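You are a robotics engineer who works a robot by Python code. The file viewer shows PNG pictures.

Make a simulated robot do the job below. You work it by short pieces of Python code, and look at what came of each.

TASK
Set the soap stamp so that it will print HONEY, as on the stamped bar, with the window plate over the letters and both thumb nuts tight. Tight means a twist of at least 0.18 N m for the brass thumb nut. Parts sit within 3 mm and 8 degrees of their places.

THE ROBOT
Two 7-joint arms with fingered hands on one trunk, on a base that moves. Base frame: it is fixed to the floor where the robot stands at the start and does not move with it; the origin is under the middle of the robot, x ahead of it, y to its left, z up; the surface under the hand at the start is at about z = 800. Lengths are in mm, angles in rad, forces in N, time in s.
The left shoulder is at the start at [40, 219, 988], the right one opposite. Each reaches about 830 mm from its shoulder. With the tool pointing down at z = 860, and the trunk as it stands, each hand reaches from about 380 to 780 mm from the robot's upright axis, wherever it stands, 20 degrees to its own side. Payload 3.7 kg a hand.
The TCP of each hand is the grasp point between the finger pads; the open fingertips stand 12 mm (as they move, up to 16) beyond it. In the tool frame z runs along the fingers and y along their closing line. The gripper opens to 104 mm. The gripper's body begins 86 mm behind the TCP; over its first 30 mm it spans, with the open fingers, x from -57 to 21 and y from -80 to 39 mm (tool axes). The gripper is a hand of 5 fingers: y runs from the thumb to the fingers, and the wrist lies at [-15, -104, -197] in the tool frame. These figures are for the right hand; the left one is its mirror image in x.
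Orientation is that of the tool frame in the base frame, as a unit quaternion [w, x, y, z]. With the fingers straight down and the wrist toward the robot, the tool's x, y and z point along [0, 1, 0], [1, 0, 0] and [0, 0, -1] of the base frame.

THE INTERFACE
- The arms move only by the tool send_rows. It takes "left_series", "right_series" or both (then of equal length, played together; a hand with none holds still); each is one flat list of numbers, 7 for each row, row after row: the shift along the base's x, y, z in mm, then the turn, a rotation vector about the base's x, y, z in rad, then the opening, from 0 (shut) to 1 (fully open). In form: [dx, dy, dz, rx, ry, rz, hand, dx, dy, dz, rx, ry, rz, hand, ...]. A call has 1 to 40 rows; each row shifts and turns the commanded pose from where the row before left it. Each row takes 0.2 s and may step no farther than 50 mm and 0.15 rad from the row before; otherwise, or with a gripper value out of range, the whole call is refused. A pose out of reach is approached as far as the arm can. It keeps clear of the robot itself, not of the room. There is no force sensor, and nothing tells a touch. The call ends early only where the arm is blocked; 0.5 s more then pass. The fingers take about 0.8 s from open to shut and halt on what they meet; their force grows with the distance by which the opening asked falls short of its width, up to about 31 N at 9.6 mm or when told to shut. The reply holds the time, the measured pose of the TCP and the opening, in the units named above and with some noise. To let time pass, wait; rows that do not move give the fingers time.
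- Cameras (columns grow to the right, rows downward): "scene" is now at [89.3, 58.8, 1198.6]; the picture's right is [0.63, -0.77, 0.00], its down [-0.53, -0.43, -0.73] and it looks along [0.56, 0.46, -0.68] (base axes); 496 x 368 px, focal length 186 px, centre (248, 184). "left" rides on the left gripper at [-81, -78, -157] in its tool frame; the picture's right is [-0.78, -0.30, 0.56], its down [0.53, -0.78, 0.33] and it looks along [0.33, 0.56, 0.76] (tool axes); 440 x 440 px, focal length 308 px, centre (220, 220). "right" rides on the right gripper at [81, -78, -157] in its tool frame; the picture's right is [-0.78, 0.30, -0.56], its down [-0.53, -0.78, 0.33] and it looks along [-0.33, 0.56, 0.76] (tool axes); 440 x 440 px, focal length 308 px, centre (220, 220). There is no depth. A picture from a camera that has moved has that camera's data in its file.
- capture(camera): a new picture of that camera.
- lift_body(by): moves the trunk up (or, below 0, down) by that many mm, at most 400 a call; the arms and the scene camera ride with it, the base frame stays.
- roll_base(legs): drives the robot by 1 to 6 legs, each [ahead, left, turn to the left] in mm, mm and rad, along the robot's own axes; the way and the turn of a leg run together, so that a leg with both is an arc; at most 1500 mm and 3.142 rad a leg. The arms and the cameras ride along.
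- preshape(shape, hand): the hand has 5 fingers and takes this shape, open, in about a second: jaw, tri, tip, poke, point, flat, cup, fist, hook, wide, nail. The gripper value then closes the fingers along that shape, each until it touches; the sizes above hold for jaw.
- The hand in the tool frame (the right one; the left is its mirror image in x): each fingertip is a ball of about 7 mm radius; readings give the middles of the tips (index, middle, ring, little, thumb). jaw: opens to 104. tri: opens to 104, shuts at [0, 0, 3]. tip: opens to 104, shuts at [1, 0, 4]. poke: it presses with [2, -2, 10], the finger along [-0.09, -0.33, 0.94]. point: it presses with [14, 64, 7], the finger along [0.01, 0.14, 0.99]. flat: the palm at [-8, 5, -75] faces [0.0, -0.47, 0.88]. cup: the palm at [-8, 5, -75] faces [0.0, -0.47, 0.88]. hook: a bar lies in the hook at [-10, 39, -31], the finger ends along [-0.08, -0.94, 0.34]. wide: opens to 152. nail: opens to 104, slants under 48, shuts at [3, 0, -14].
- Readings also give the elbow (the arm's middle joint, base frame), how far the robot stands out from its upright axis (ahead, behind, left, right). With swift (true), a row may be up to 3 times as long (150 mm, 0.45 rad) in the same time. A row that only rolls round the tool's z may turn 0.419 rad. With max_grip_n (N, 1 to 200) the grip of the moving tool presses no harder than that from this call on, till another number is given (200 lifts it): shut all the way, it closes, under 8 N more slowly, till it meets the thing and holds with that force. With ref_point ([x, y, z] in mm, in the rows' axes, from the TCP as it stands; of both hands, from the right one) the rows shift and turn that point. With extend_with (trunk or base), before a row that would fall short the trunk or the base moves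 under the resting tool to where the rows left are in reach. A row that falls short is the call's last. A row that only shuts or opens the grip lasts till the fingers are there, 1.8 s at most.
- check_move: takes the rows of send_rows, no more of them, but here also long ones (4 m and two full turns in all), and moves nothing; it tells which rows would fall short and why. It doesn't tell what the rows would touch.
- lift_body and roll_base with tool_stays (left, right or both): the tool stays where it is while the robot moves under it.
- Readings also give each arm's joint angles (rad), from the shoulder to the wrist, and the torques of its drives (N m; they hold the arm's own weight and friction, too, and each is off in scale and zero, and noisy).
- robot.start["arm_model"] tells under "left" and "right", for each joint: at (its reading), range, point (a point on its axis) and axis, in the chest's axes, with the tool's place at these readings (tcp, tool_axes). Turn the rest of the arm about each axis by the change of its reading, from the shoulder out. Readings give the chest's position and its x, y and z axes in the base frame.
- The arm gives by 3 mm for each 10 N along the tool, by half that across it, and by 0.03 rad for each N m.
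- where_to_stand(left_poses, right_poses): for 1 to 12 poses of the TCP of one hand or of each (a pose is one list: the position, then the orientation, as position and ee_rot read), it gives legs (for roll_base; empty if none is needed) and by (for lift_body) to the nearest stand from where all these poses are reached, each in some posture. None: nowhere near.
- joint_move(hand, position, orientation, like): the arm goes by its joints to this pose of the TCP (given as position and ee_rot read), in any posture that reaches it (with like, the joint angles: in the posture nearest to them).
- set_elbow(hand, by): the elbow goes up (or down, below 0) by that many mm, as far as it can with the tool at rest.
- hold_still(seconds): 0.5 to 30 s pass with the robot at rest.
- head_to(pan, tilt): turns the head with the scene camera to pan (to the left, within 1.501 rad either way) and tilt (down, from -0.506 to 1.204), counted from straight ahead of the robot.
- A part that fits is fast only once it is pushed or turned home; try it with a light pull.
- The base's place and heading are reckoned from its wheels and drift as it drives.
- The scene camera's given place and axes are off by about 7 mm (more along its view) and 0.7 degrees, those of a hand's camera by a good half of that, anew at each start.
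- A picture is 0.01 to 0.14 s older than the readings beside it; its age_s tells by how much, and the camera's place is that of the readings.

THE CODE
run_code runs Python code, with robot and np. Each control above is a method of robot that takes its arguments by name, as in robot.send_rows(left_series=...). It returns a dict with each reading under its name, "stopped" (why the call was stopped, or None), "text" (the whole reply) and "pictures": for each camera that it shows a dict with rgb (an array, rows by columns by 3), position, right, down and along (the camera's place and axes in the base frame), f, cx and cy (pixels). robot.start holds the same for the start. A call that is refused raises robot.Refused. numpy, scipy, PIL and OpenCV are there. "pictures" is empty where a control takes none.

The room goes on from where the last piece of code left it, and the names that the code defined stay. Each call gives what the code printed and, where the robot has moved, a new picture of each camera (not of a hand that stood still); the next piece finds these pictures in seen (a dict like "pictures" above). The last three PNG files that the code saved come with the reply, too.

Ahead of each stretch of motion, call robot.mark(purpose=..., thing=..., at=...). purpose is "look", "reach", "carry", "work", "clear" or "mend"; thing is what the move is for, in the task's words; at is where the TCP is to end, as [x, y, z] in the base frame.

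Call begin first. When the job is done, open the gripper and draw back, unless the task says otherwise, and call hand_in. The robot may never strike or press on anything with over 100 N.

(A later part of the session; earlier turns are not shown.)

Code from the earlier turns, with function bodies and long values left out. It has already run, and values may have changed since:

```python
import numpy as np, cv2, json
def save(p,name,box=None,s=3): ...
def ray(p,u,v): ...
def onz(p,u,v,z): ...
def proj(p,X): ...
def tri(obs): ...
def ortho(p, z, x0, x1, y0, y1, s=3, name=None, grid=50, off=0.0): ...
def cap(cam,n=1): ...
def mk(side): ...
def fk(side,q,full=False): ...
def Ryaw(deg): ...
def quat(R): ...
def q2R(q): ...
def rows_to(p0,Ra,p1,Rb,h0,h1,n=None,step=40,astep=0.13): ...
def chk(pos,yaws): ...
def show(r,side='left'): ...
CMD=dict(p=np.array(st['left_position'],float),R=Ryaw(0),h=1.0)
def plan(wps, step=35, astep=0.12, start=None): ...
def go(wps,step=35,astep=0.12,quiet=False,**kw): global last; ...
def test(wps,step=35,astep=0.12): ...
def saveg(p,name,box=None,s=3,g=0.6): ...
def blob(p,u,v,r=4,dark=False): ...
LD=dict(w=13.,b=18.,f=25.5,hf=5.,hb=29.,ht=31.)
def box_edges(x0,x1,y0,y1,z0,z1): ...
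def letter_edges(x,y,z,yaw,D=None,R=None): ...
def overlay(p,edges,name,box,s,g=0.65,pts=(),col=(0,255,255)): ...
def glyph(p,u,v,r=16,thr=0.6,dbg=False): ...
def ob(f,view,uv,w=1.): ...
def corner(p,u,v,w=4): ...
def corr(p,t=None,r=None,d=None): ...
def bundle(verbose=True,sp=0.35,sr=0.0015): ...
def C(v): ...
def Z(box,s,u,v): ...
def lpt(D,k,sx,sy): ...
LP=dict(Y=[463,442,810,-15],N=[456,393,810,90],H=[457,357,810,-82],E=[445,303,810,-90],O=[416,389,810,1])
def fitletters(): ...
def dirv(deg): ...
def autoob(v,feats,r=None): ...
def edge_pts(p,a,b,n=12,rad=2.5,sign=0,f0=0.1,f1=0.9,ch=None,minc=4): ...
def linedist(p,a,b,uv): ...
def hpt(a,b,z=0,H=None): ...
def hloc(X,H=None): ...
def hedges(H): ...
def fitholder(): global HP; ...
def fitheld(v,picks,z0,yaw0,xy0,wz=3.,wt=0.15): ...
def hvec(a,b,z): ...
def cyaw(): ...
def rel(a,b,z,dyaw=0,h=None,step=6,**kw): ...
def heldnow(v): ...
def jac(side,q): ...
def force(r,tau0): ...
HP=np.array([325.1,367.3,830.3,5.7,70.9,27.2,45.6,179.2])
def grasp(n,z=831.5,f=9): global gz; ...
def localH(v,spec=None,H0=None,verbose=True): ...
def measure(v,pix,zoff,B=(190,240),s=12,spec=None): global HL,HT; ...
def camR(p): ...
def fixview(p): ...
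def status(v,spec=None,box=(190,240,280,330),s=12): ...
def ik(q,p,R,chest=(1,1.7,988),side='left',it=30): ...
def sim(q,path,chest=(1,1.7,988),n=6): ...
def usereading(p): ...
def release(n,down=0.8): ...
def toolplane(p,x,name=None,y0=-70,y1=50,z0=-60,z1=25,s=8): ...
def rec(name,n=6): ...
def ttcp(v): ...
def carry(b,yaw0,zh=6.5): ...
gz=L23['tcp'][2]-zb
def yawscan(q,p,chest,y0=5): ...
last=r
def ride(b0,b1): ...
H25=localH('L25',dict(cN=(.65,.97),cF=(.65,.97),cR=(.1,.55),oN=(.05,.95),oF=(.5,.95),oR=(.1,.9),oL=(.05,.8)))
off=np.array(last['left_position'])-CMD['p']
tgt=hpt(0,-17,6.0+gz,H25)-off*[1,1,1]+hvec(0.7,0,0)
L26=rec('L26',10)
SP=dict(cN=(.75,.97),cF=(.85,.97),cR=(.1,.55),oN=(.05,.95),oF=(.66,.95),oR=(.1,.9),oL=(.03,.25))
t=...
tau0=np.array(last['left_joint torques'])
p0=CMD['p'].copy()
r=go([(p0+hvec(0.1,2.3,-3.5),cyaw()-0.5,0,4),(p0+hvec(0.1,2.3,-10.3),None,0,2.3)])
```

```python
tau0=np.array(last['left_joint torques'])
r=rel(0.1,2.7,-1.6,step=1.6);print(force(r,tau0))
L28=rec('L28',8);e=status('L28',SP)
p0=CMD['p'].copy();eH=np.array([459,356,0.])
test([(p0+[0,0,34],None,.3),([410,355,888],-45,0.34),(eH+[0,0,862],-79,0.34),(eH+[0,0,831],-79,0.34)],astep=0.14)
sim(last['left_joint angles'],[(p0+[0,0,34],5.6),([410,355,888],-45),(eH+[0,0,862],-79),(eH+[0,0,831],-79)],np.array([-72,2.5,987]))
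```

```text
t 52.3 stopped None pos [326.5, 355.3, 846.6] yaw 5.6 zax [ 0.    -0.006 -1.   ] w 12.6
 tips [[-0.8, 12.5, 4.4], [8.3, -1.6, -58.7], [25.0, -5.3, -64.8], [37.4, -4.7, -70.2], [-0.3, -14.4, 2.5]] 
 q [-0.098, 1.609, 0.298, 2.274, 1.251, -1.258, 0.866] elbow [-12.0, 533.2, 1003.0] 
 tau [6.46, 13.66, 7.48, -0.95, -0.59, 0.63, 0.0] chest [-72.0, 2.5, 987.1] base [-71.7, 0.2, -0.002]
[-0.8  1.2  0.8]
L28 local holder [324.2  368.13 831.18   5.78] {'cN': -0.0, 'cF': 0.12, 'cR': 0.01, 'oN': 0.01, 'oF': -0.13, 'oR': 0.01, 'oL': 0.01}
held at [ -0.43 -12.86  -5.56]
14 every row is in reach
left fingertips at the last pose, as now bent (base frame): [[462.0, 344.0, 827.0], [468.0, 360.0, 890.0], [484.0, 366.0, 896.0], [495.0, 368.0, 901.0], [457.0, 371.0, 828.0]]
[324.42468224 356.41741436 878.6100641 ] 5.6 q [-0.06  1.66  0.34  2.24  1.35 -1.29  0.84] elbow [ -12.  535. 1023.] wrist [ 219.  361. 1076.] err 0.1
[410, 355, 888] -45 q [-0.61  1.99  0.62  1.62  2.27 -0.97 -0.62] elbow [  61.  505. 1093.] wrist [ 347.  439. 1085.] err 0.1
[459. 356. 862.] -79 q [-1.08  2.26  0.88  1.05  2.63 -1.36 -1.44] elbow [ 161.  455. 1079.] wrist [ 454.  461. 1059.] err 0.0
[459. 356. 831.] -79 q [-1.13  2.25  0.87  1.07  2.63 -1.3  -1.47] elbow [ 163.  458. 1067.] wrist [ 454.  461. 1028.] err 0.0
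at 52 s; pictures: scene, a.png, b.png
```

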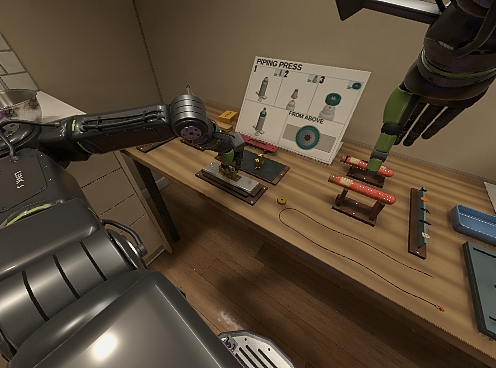

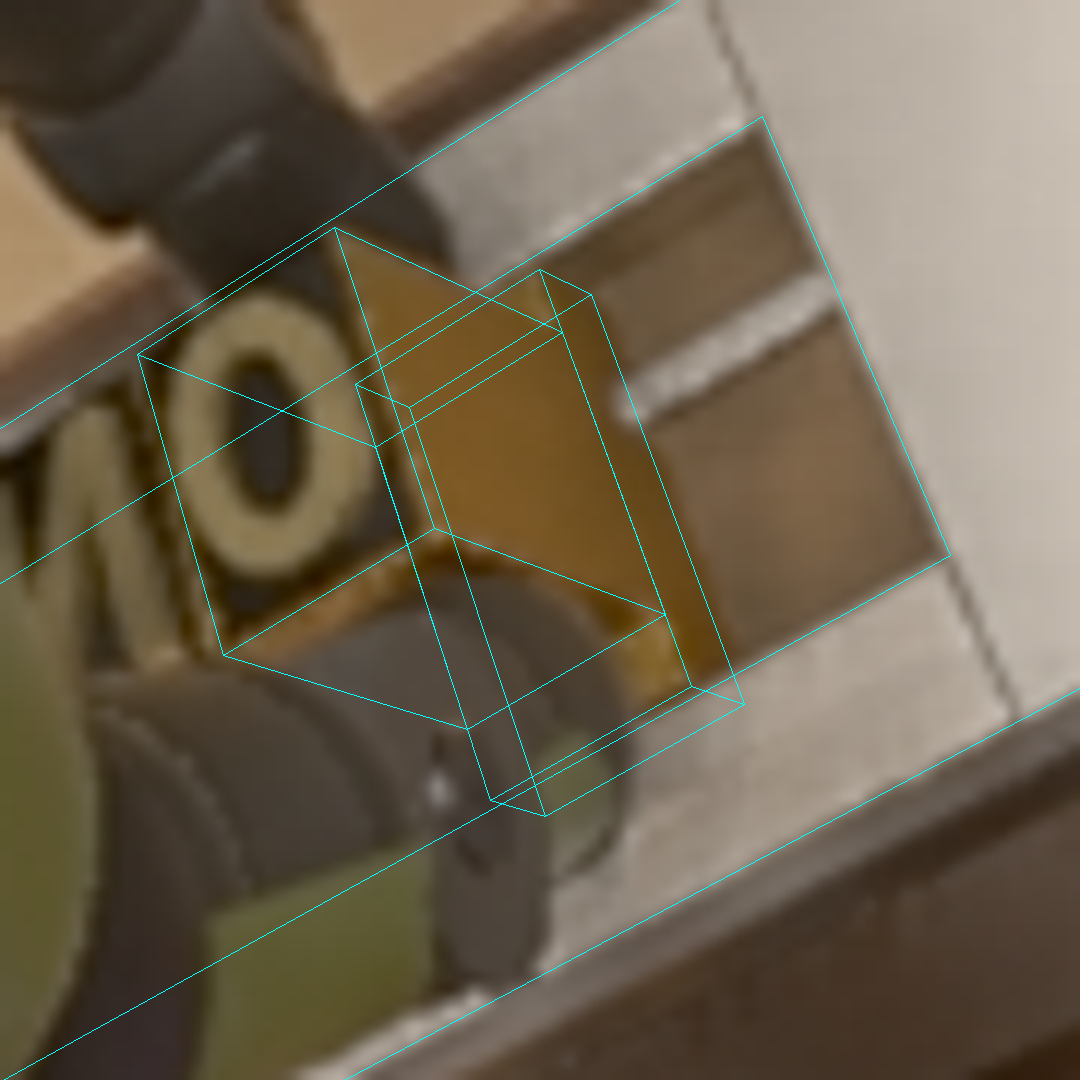

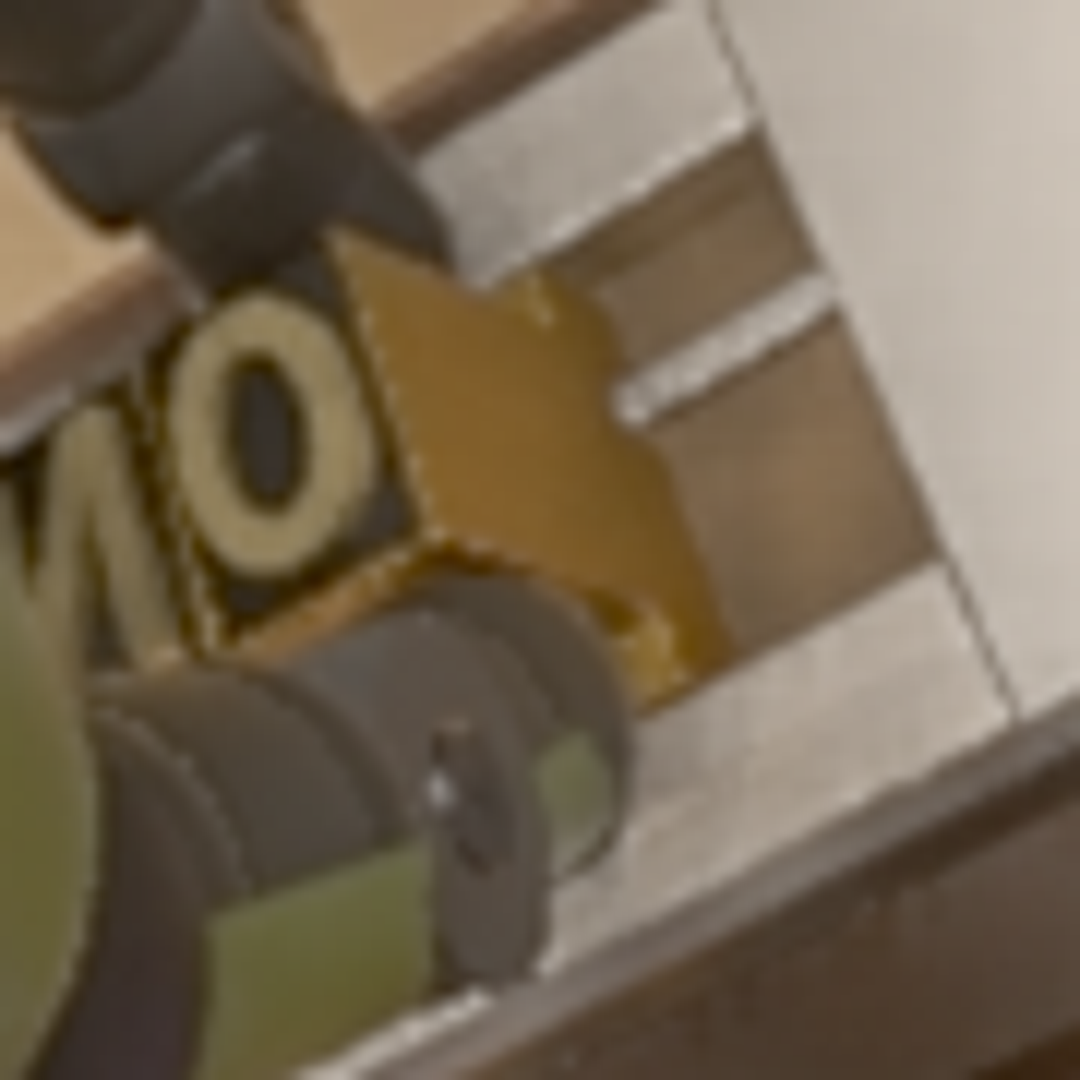

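```python
r=rel(0,1.2,0,step=1.2,quiet=True)
r=release('O',0.2);L29=rec('L29',8)
robot.mark(purpose='reach',thing='letter H',at=(eH+[0,0,862]).tolist())
r=go([([410,355,888],-45,0.34),(eH+[0,0,862],-79,0.34)],astep=0.14)
L30=rec('L30',8)
H29=localH('L29',SP)
ortho(C('L29'),H29[2],295,355,320,420,10,'a.png',off=.5,grid=0)
E=sum([letter_edges(*LP[k]) for k in 'H'],[])
overlay(C('L30'),E,'b.png',(190,230,320,350),8)
```

```text
t 55.4 stopped None pos [324.2, 356.8, 880.9] yaw 5.6 zax [ 0.    -0.006 -1.   ] w 32.3
 tips [[-0.8, 24.8, 5.1], [9.0, -3.5, -47.6], [24.9, -6.1, -55.8], [36.8, -8.8, -62.3], [0.0, -25.7, 2.9]] 
 q [-0.044, 1.663, 0.346, 2.244, 1.363, -1.299, 0.838] elbow [-14.7, 533.2, 1024.5] 
 tau [6.59, 13.18, 6.97, -1.4, -0.62, 0.55, -0.01] chest [-72.1, 2.5, 987.1] base [-71.7, 0.2, -0.002]
t 58.2 stopped None pos [460.6, 355.8, 860.8] yaw -78.9 zax [-0.004 -0.004 -1.   ] w 32.6
 tips [[-0.8, 24.8, 5.1], [9.0, -3.5, -47.6], [24.9, -6.1, -55.8], [36.8, -8.8, -62.3], [0.0, -25.7, 2.9]] 
 q [-1.073, 2.253, 0.89, 1.059, 2.618, -1.356, -1.424] elbow [159.8, 455.0, 1077.9] 
 tau [15.31, 5.24, 6.47, -1.7, 0.64, 0.18, 0.05] chest [-70.0, 2.2, 988.4] base [-71.6, 0.2, -0.002]
L29 local holder [323.21 368.85 830.85   5.9 ] {'cN': -0.02, 'cF': 0.12, 'cR': -0.12, 'oN': -0.09, 'oF': -0.05, 'oR': 0.11, 'oL': -0.0}
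at 58 s; pictures: scene, left, a.png, b.png
```

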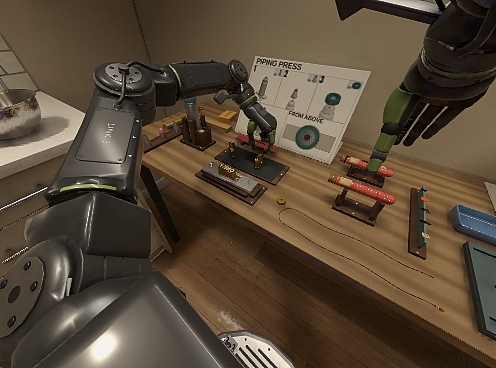

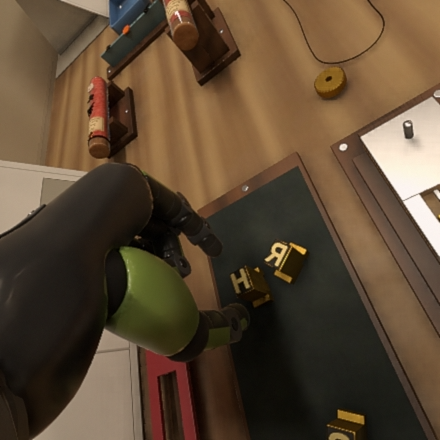

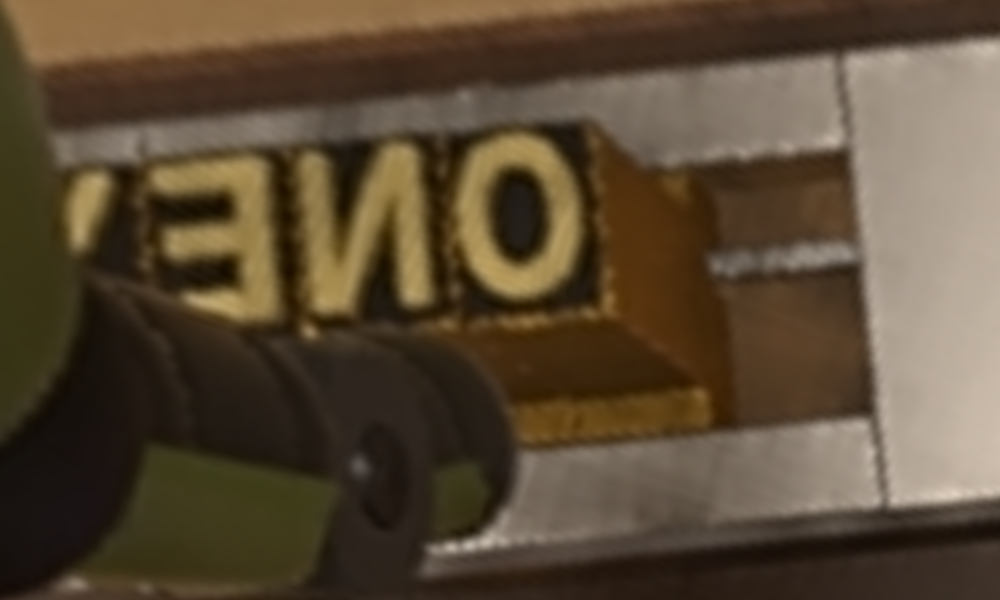

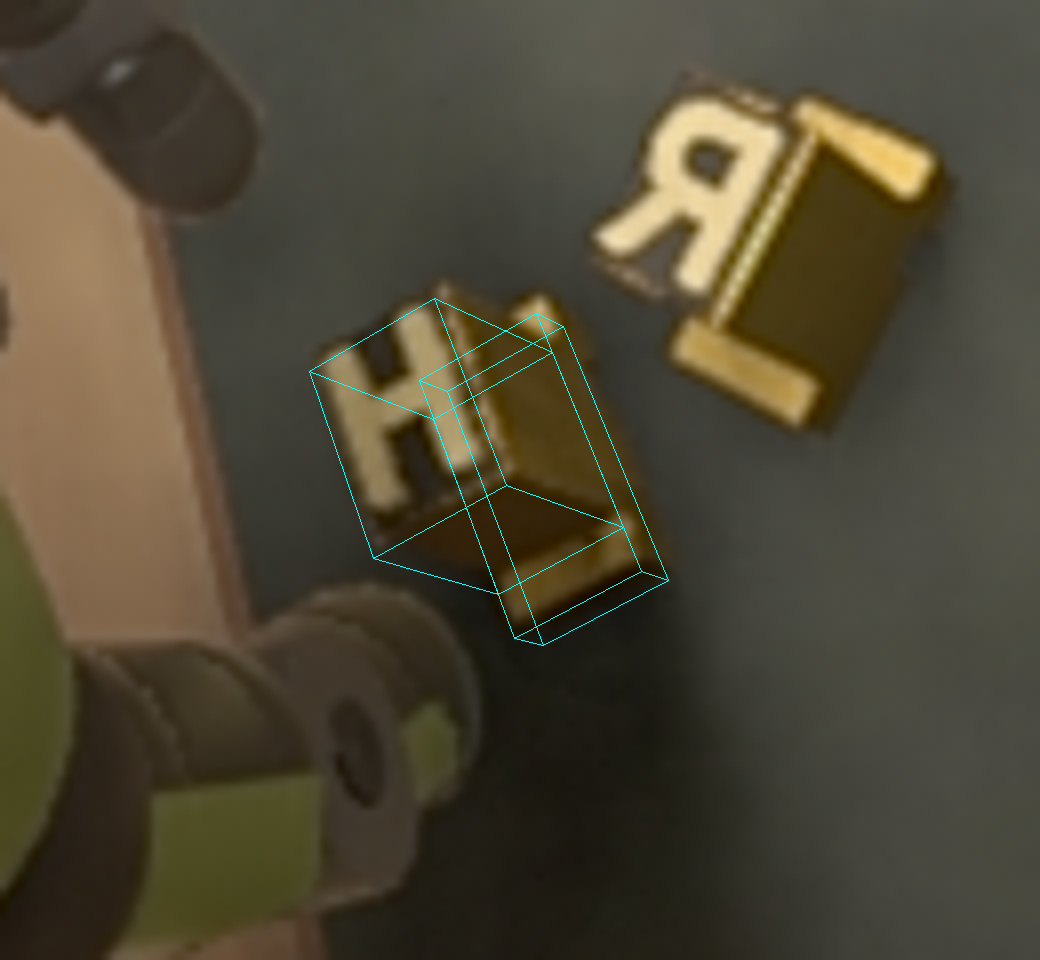

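```python
picks=[(k,sx,sy,Z((190,230),8,u,v)) for k,sx,sy,u,v in [('t',1,-1,443,282),('t',-1,-1,513,472),('t',-1,1,375,543),('o',1,-1,543,296),('i',-1,-1,627,513),('o',-1,-1,643,556),('o',-1,1,515,622),('i',-1,1,498,582),('b',-1,-1,672,565)]]
t,R=fitheld('L30',picks,811.7,-79,[458,356],wt=3)
yaw=np.degrees(np.arctan2(R[1,0],R[0,0]));LP['H']=[t[0],t[1],811.7,yaw]
off=L30['tcp']-CMD['p'];print(off)
g=np.array([t[0],t[1],831.5])-off*[1,1,.5]+dirv(yaw)*0.8
robot.mark(purpose='reach',thing='letter H',at=g.tolist())
r=go([(g+[0,0,14],yaw,None,18),(g,yaw,None,8),(None,None,0.0)],max_grip_n=9)
L31=rec('L31',4);gz=L31['tcp'][2]-811.7;print('gz',gz)
robot.mark(purpose='carry',thing='letter H',at=hpt(0,-27,15).tolist())
r=go([(g+[0,0,10],None,0,5)])
L32=rec('L32',4)
overlay(C('L31'),letter_edges(*LP['H']),'a.png',(190,240,280,330),10);saveg(L32,'b.png',(190,240,280,330),10)
```

```text
bottom [457.13 354.91 811.78] in holder [131.51 -27.42 -19.03] yaw/tilts [-80.2   0.1  -0.2] res [-0.2  0.1 -0.3 -0.1  0.2 -0.2 -0.1  0.2 -0.   0.1  0.1  0.2  0.1 -0.1
  0.3 -0.6 -0.2  0.2]
[ 1.6 -0.2 -1.2]
t 60.5 stopped None pos [458.0, 353.5, 831.8] yaw -79.7 zax [-0.004 -0.002 -1.   ] w 11.9
 tips [[-0.7, 11.5, 4.2], [9.5, -2.8, -52.8], [24.5, -6.8, -61.7], [35.4, -8.1, -65.9], [0.3, -17.5, 2.7]] 
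 q [-1.124, 2.239, 0.89, 1.093, 2.615, -1.307, -1.461] elbow [161.3, 460.0, 1070.0] 
 tau [15.65, 4.91, 7.06, -1.86, 0.84, 0.02, 0.04] chest [-70.3, 2.4, 988.4] base [-71.7, 0.2, -0.002]
gz 20.09999999999991
t 61.4 stopped None pos [456.7, 354.1, 843.9] yaw -79.7 zax [-0.004 -0.002 -1.   ] w 11.9
 tips [[-0.7, 11.5, 4.2], [9.0, -3.3, -58.9], [25.3, -5.9, -65.5], [37.0, -6.2, -70.4], [0.3, -17.5, 2.7]] 
 q [-1.101, 2.238, 0.892, 1.089, 2.611, -1.328, -1.449] elbow [158.9, 459.0, 1069.9] 
 tau [15.4, 5.21, 6.85, -2.05, 0.81, 0.08, -0.02] chest [-70.3, 2.3, 988.4] base [-71.7, 0.2, -0.002]
at 61 s; pictures: scene, left, a.png, b.png
```

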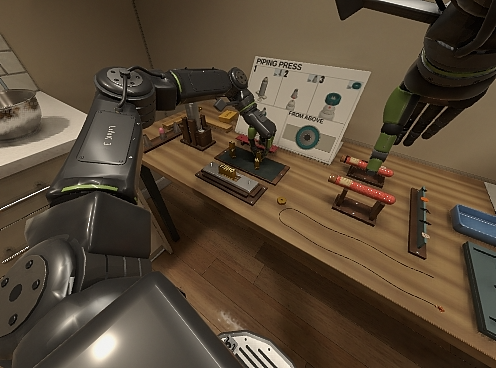

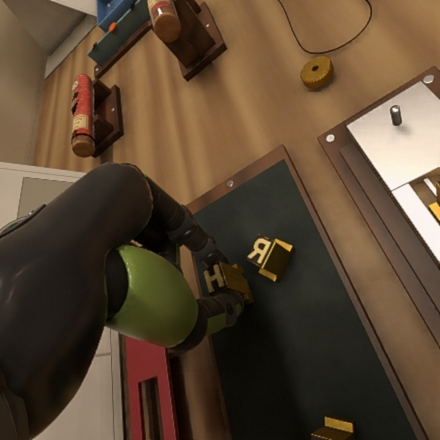

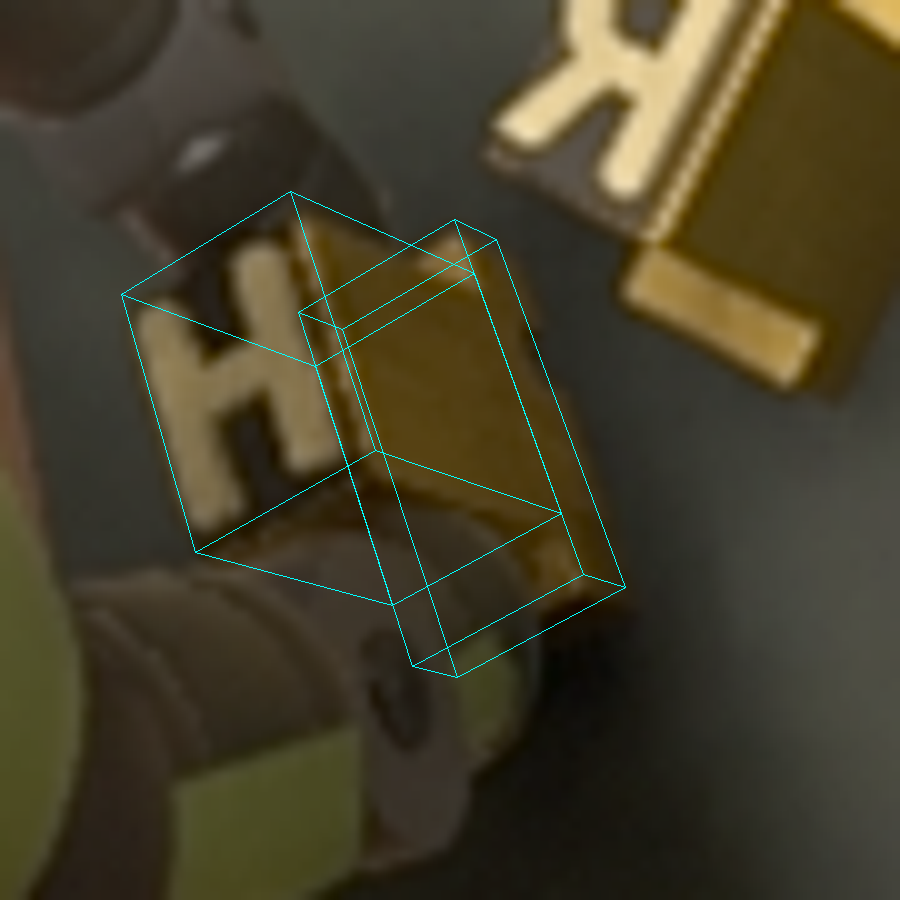

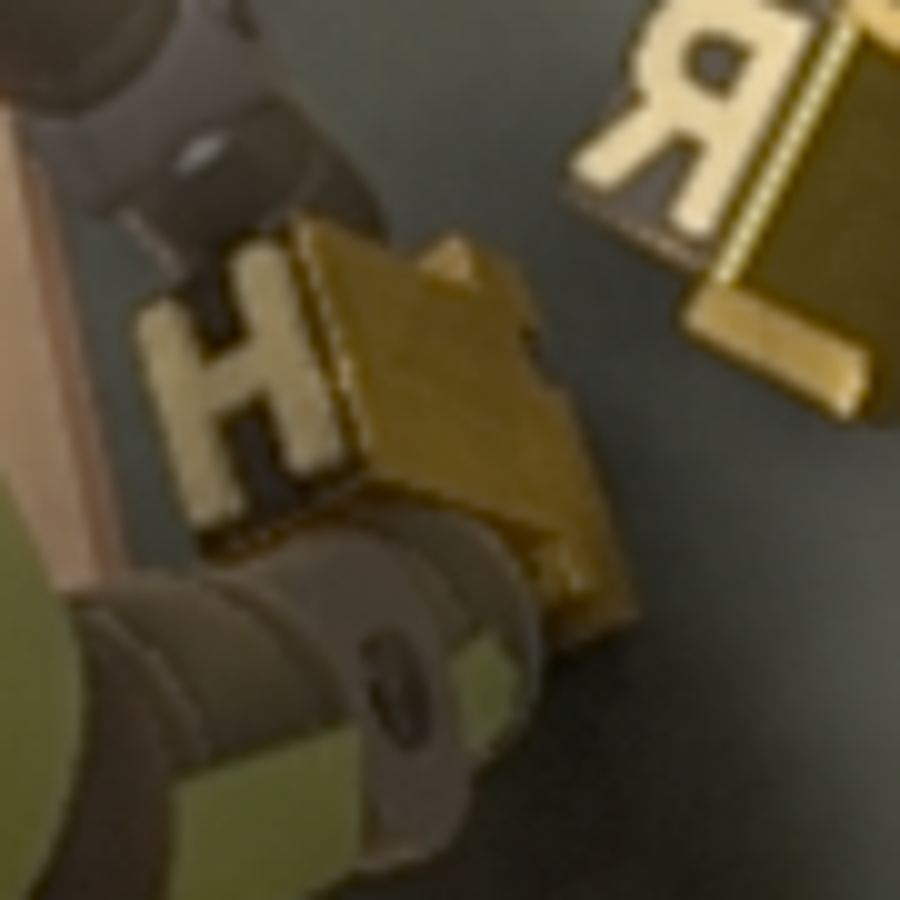

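```python
HB=HP.copy();HB[:4]=[324.0,368.8,830.5,5.8]
tgt=hpt(3.0,-30.5,6+gz,HB)+[-0.5,0,0]
g=CMD['p'].copy();g[2]=874
r=go([(g,-76,0,30),(tgt+hvec(12,-3,24),-6,0,35),(tgt+hvec(1,-1,12),5.4,0,12),(tgt,5.4,0,7)],astep=0.13)
L33=rec('L33',10)
saveg(L33,'b.png',(190,240,280,330),12,0.6)
```

```text
t 65.0 stopped None pos [330.9, 340.0, 858.2] yaw 5.8 zax [-0.003  0.003 -1.   ] w 10.4
 tips [[-1.1, 10.7, 4.5], [8.9, -1.9, -58.1], [25.2, -4.1, -64.8], [37.1, -5.0, -70.5], [-0.6, -16.5, 2.6]] 
 q [-0.07, 1.864, 0.192, 2.278, 1.337, -1.068, 0.995] elbow [-5.6, 521.4, 1077.3] 
 tau [7.23, 12.18, 7.43, -1.5, -0.64, 0.52, -0.04] chest [-72.7, 3.0, 986.5] base [-71.7, 0.2, -0.002]
at 65 s; pictures: scene, left, b.png
```

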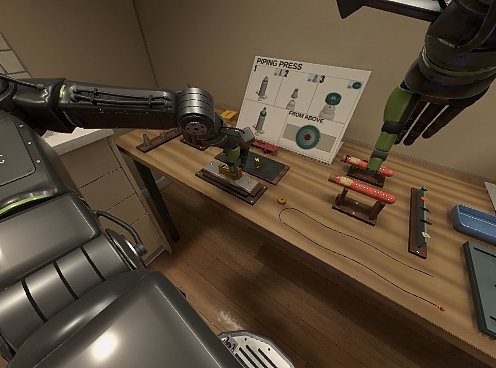

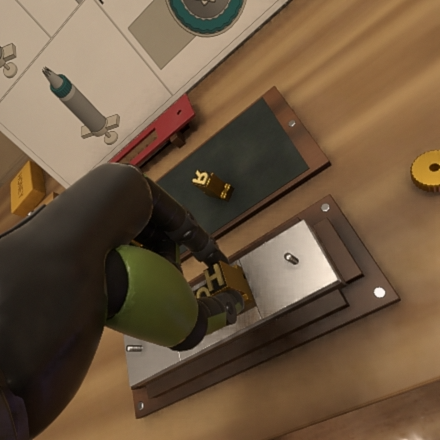

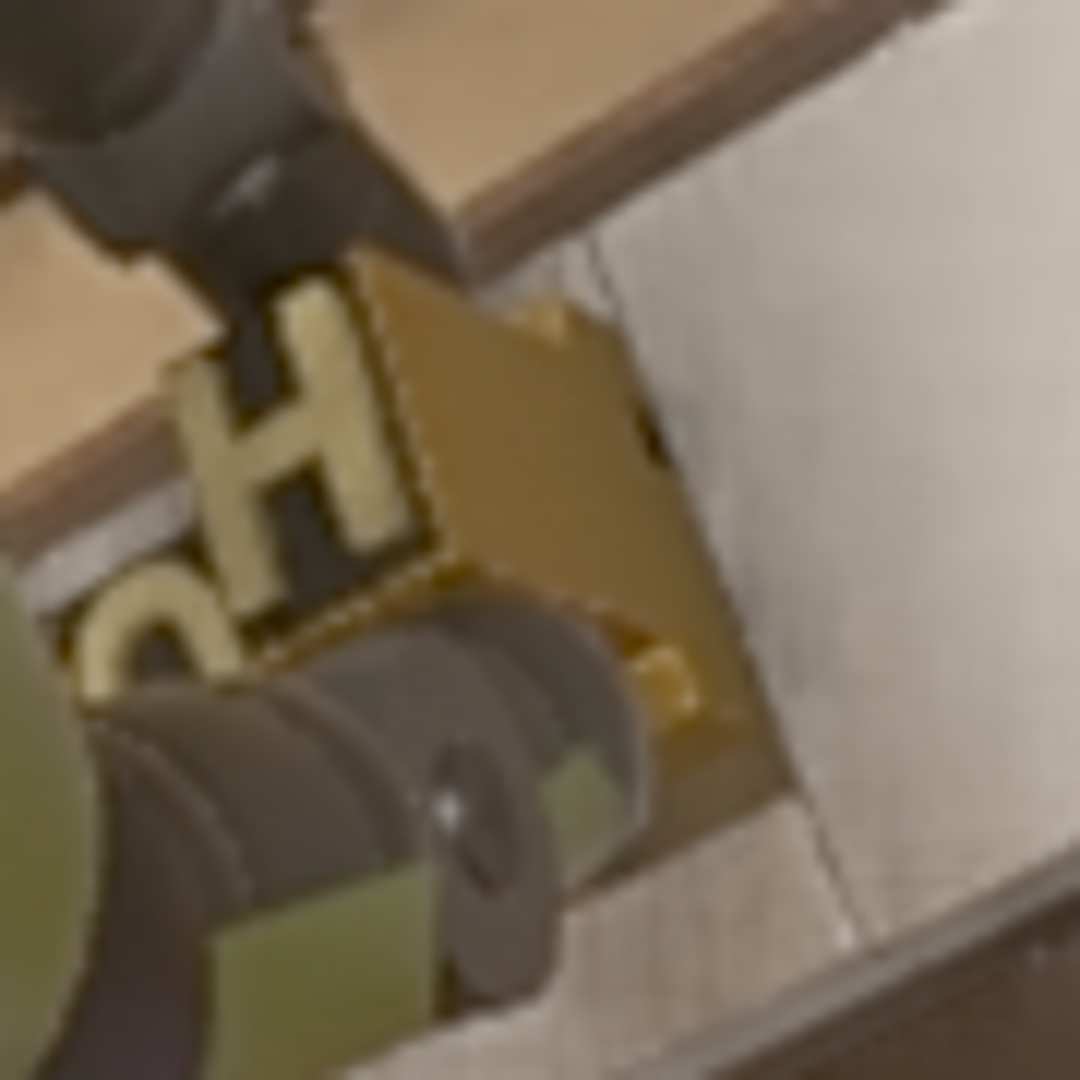

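```python
SPH=dict(cN=(.86,.98),cR=(.03,.25),oN=(.05,.95),oF=(.68,.95),oR=(.1,.9),oL=(.03,.45))
t,R=measure('L33',[('t',1,-1,352,243),('t',-1,-1,456,557),('t',-1,1,245,665),('o',1,-1,556,296),('i',-1,-1,673,640),('o',-1,-1,706,706),('b',-1,-1,770,730),('b',1,-1,615,328)],gz,spec=SPH)
```

```text
L33 local holder [323.98 370.04 830.02   5.68] {'cN': -0.01, 'cR': 0.02, 'oN': 0.02, 'oF': -0.02, 'oR': -0.0, 'oL': 0.15}
bottom [327.22 339.18 837.87] in holder [  0.66 -29.47   7.06] yaw/tilts [6.8 0.4 3.6] res [ 0.2 -0.1 -0.1 -1.2 -0.4  0.7  0.1 -0.1  1.  -0.   0.5  0.5 -0.5  0.2
 -0.5 -0.5]
LOCAL bottom [  0.17 -31.03   7.86] top [  1.92 -31.17  35.79] dyaw 1.14 tool [-0.49 -3.69 20.34]
at 65 s; pictures: a.png
```

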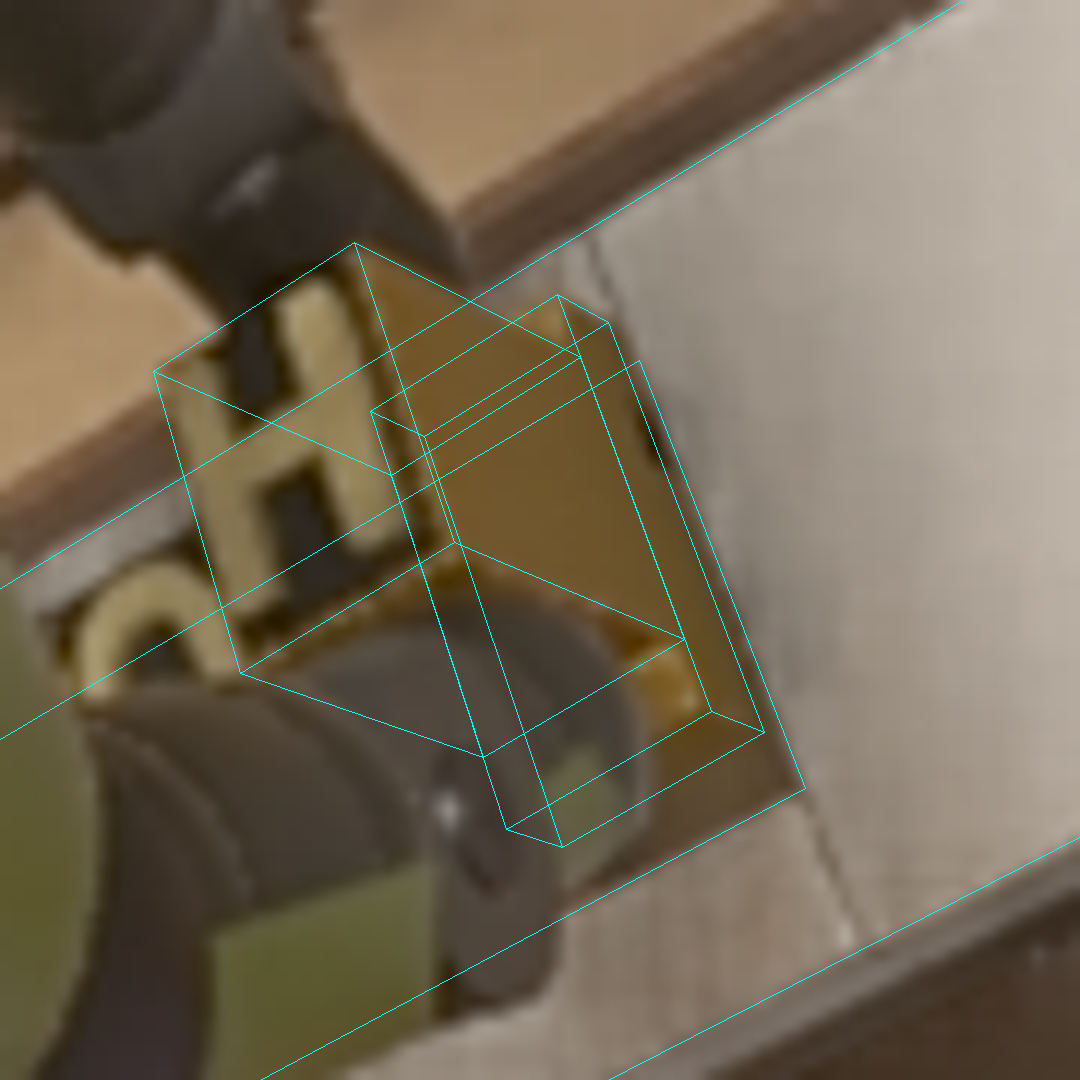

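```python
tau0=np.array(last['left_joint torques']);p0=CMD['p'].copy()
r=go([(p0+hvec(-0.5,4.0,-5.5),cyaw()-0.9,0,3.5)])
L34=rec('L34',8);e=status('L34',SPH)
```

```text
t 65.8 stopped None pos [329.3, 343.5, 851.9] yaw 4.9 zax [-0.004  0.004 -1.   ] w 10.4
 tips [[-1.1, 10.7, 4.5], [8.9, -1.9, -58.1], [25.2, -4.1, -64.8], [37.1, -5.0, -70.5], [-0.6, -16.5, 2.6]] 
 q [-0.042, 1.827, 0.159, 2.276, 1.325, -1.075, 0.958] elbow [-10.3, 526.9, 1070.9] 
 tau [6.03, 13.69, 8.0, -1.57, -0.66, 0.6, 0.07] chest [-72.8, 2.9, 986.5] base [-71.7, 0.2, -0.002]
L34 local holder [323.76 369.52 829.82   5.73] {'cN': -0.02, 'cR': -0.12, 'oN': 0.11, 'oF': -0.02, 'oR': 0.01, 'oL': 0.14}
held at [ -0.81 -26.86   1.75]
at 66 s; pictures: scene, left, a.png, b.png
```

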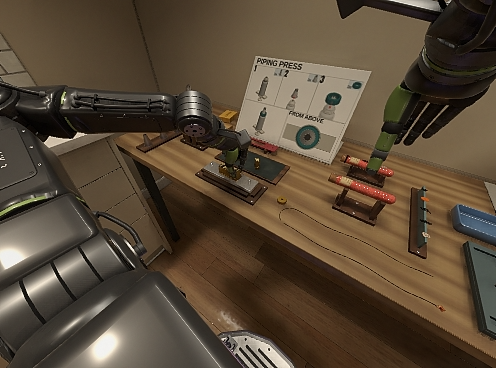

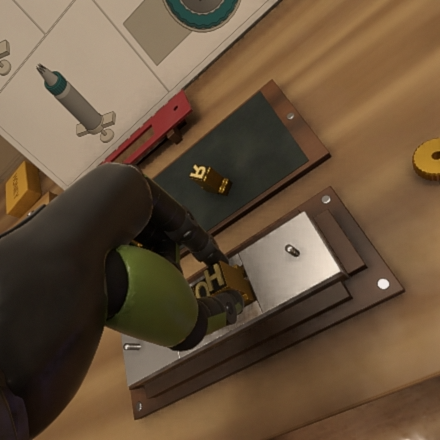

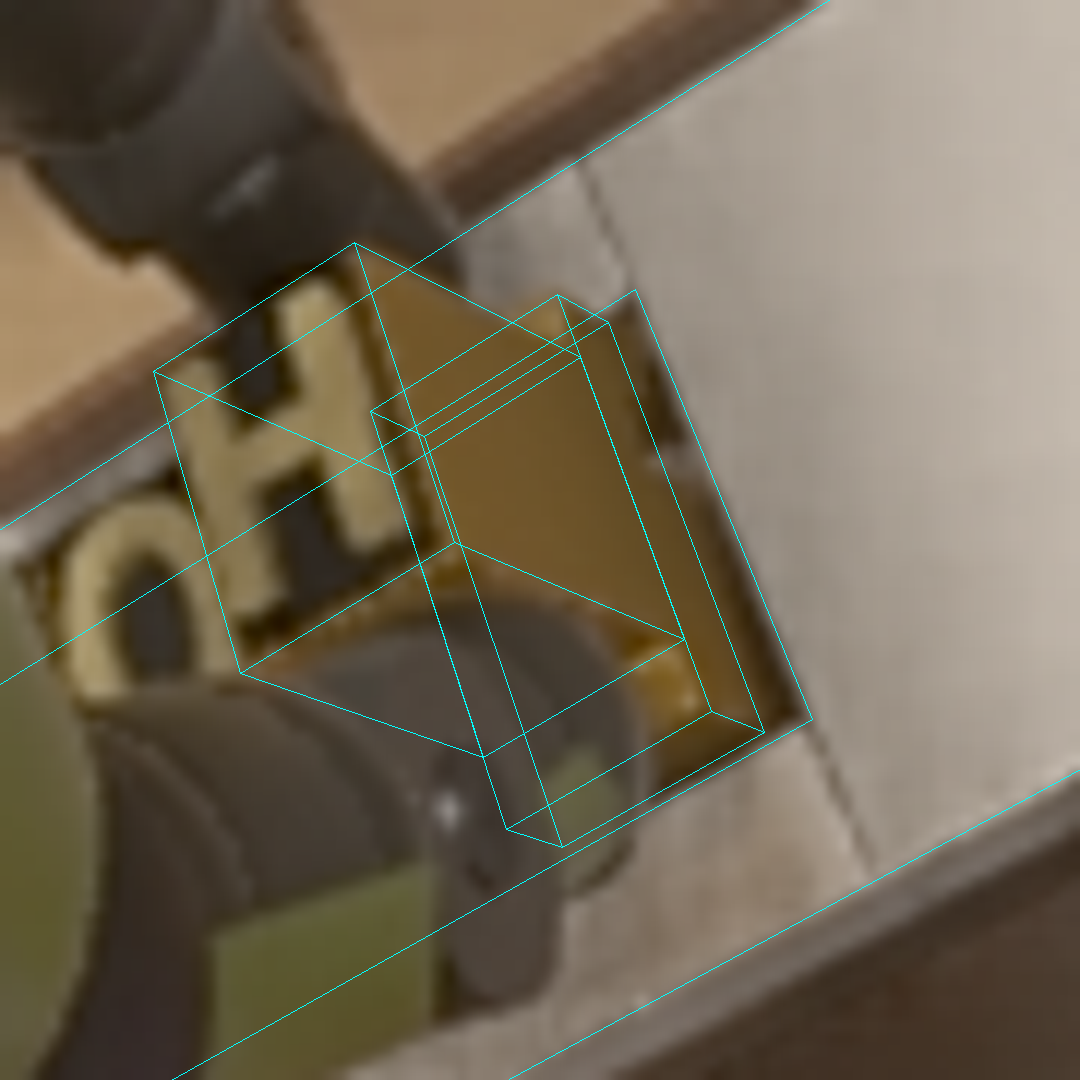

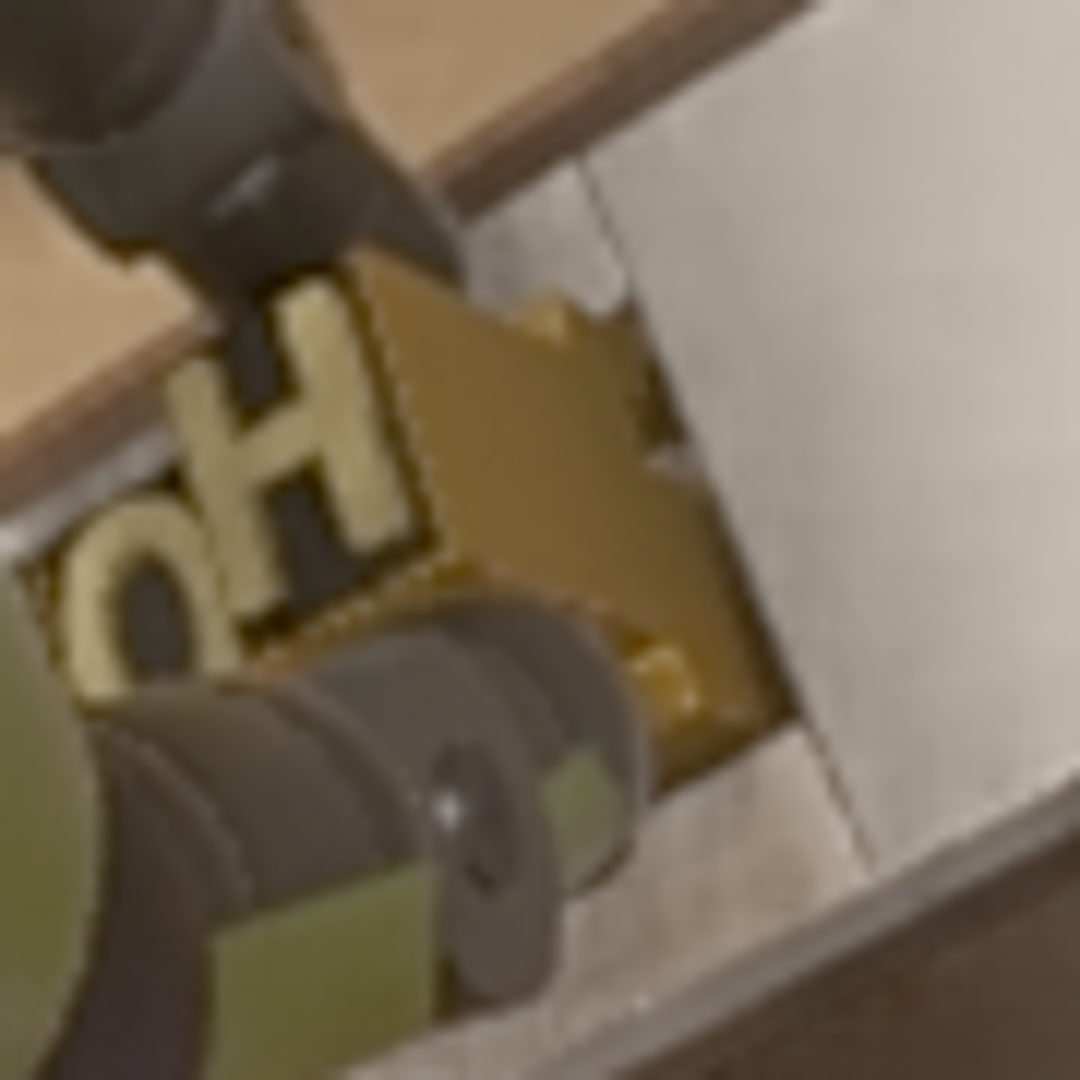

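```python
tau0=np.array(last['left_joint torques']);p0=CMD['p'].copy()
r=go([(p0+hvec(0.6,-0.1,-1.0),None,0,2),(p0+hvec(0.5,0,-6.5),None,0,2)])
print(force(r,tau0))
L35=rec('L35',8);e=status('L35',SPH)
```

```text
t 67.2 stopped None pos [329.6, 342.7, 845.0] yaw 4.9 zax [-0.004  0.004 -1.   ] w 10.3
 tips [[-1.1, 10.7, 4.5], [8.9, -1.9, -58.1], [25.2, -4.1, -64.8], [37.1, -5.0, -70.5], [-0.8, -17.0, 3.6]] 
 q [-0.061, 1.826, 0.155, 2.278, 1.302, -1.063, 0.97] elbow [-9.2, 526.6, 1067.4] 
 tau [7.04, 12.33, 7.18, -1.83, -0.76, 0.52, -0.01] chest [-73.1, 2.8, 986.5] base [-71.7, 0.2, -0.002]
[ 2.  -0.4 -1.2]
L35 local holder [323.64 369.23 829.17   5.78] {'cN': -0.12, 'cR': -0.02, 'oN': 0.14, 'oF': -0.12, 'oR': -0.01, 'oL': 0.1}
held at [ -0.47 -27.41  -4.5 ]
at 67 s; pictures: scene, left, a.png, b.png
```

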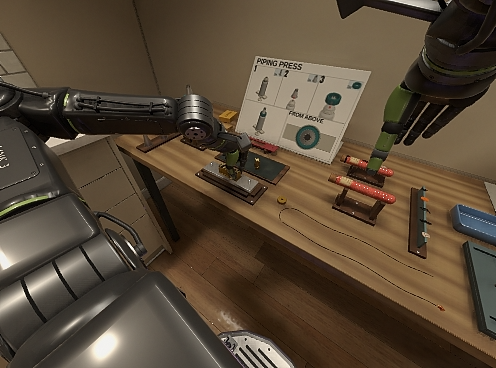

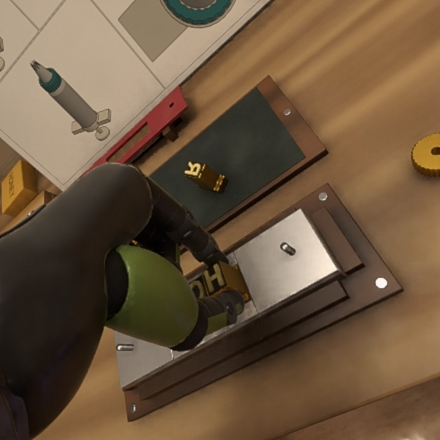

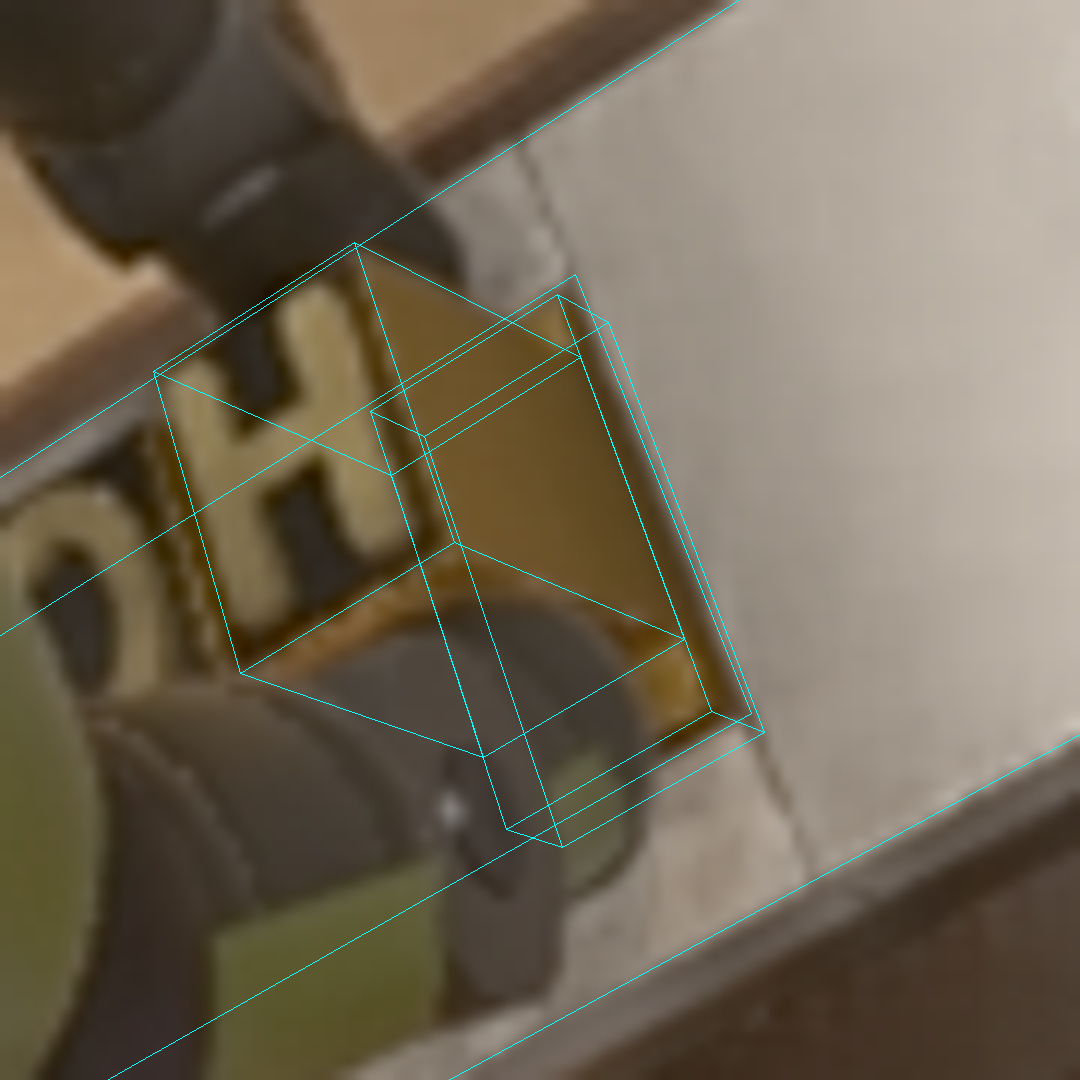

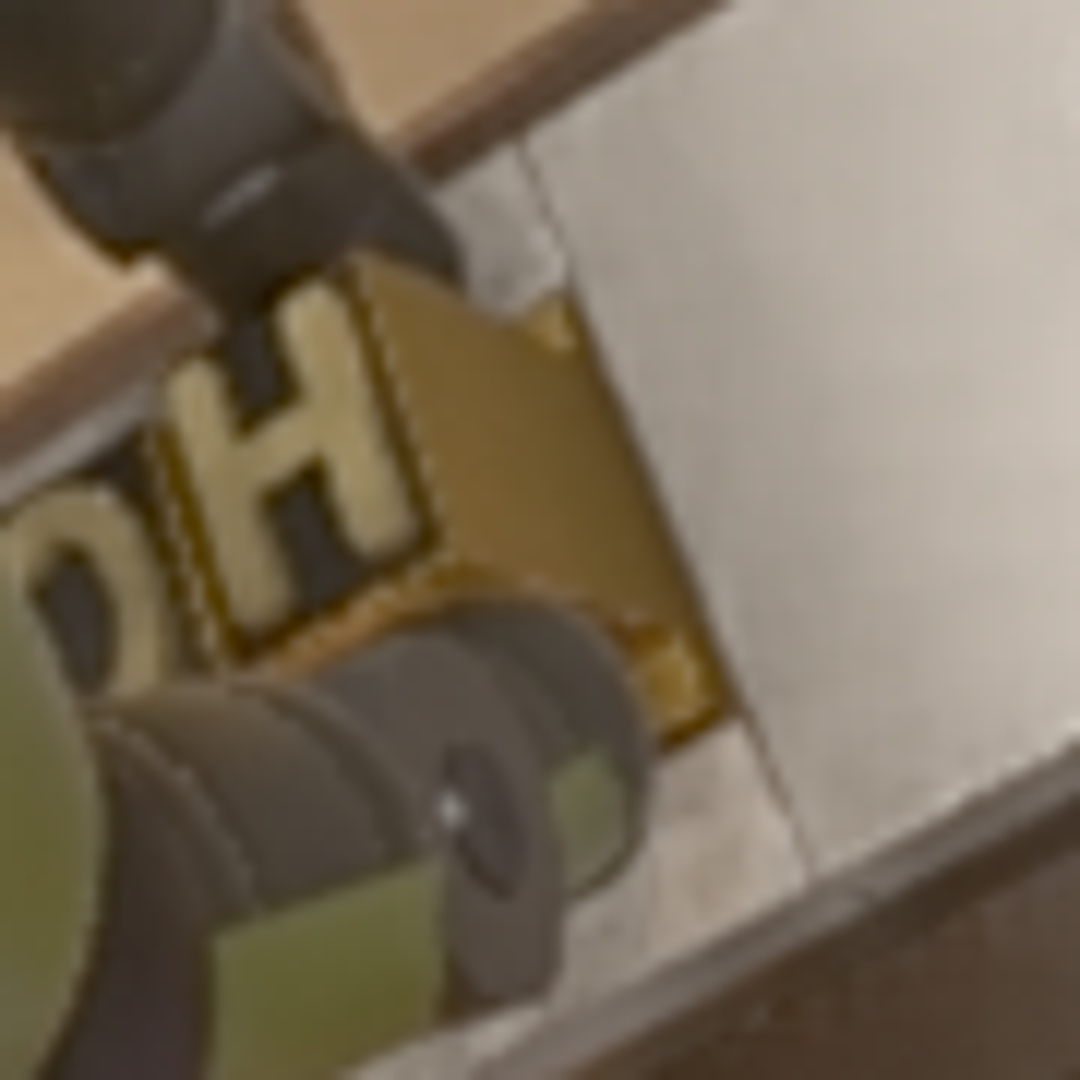

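```python
r=rel(-0.3,0.9,-0.5,step=1.2,quiet=True)
r=release('H',0.3)
robot.mark(purpose='reach',thing='window plate',at=[375,385,888])
r=go([([375,385,888],5.7,0.55,30)])
L36=rec('L36',10)
H36=localH('L36',dict(oN=(.05,.95),oF=(.05,.95),oR=(.1,.9),oL=(.05,.9)))
ortho(C('L36'),H36[2]+23.5,295,355,320,420,10,'a.png',off=.5,grid=0)
saveg(L36,'b.png',(200,220,440,440),4.5,.7)
ortho(C('L14'),820.5,505,585,335,540,6,'c.png',off=.5,grid=10)
```

```text
t 70.2 stopped None pos [329.4, 344.1, 877.4] yaw 4.9 zax [-0.004  0.004 -1.   ] w 31.5
 tips [[0.1, 24.3, 3.4], [8.8, -4.2, -47.0], [24.4, -6.7, -55.9], [35.5, -8.5, -61.5], [-0.1, -25.9, 3.6]] 
 q [-0.003, 1.862, 0.194, 2.248, 1.417, -1.101, 0.916] elbow [-12.3, 524.1, 1084.6] 
 tau [5.73, 12.9, 6.96, -1.98, -0.55, 0.59, 0.03] chest [-72.8, 2.9, 986.5] base [-71.7, 0.2, -0.002]
t 71.3 stopped None pos [374.8, 384.3, 889.3] yaw 5.8 zax [ 0.003 -0.003 -1.   ] w 56.2
 tips [[0.5, 35.4, 4.8], [8.8, -4.2, -47.0], [24.4, -6.7, -55.9], [35.5, -8.5, -61.5], [0.9, -37.3, 3.3]] 
 q [-0.15, 1.934, 0.264, 2.018, 1.51, -0.993, 0.756] elbow [4.6, 512.1, 1101.0] 
 tau [7.98, 12.92, 7.4, -1.83, -0.49, 0.47, 0.05] chest [-72.7, 2.9, 986.5] base [-71.7, 0.2, -0.002]
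L36 local holder [321.99 368.4  830.6    5.82] {'oN': -0.02, 'oF': 0.09, 'oR': -0.1, 'oL': 0.03}
at 71 s; pictures: scene, left, a.png, b.png, c.png
```

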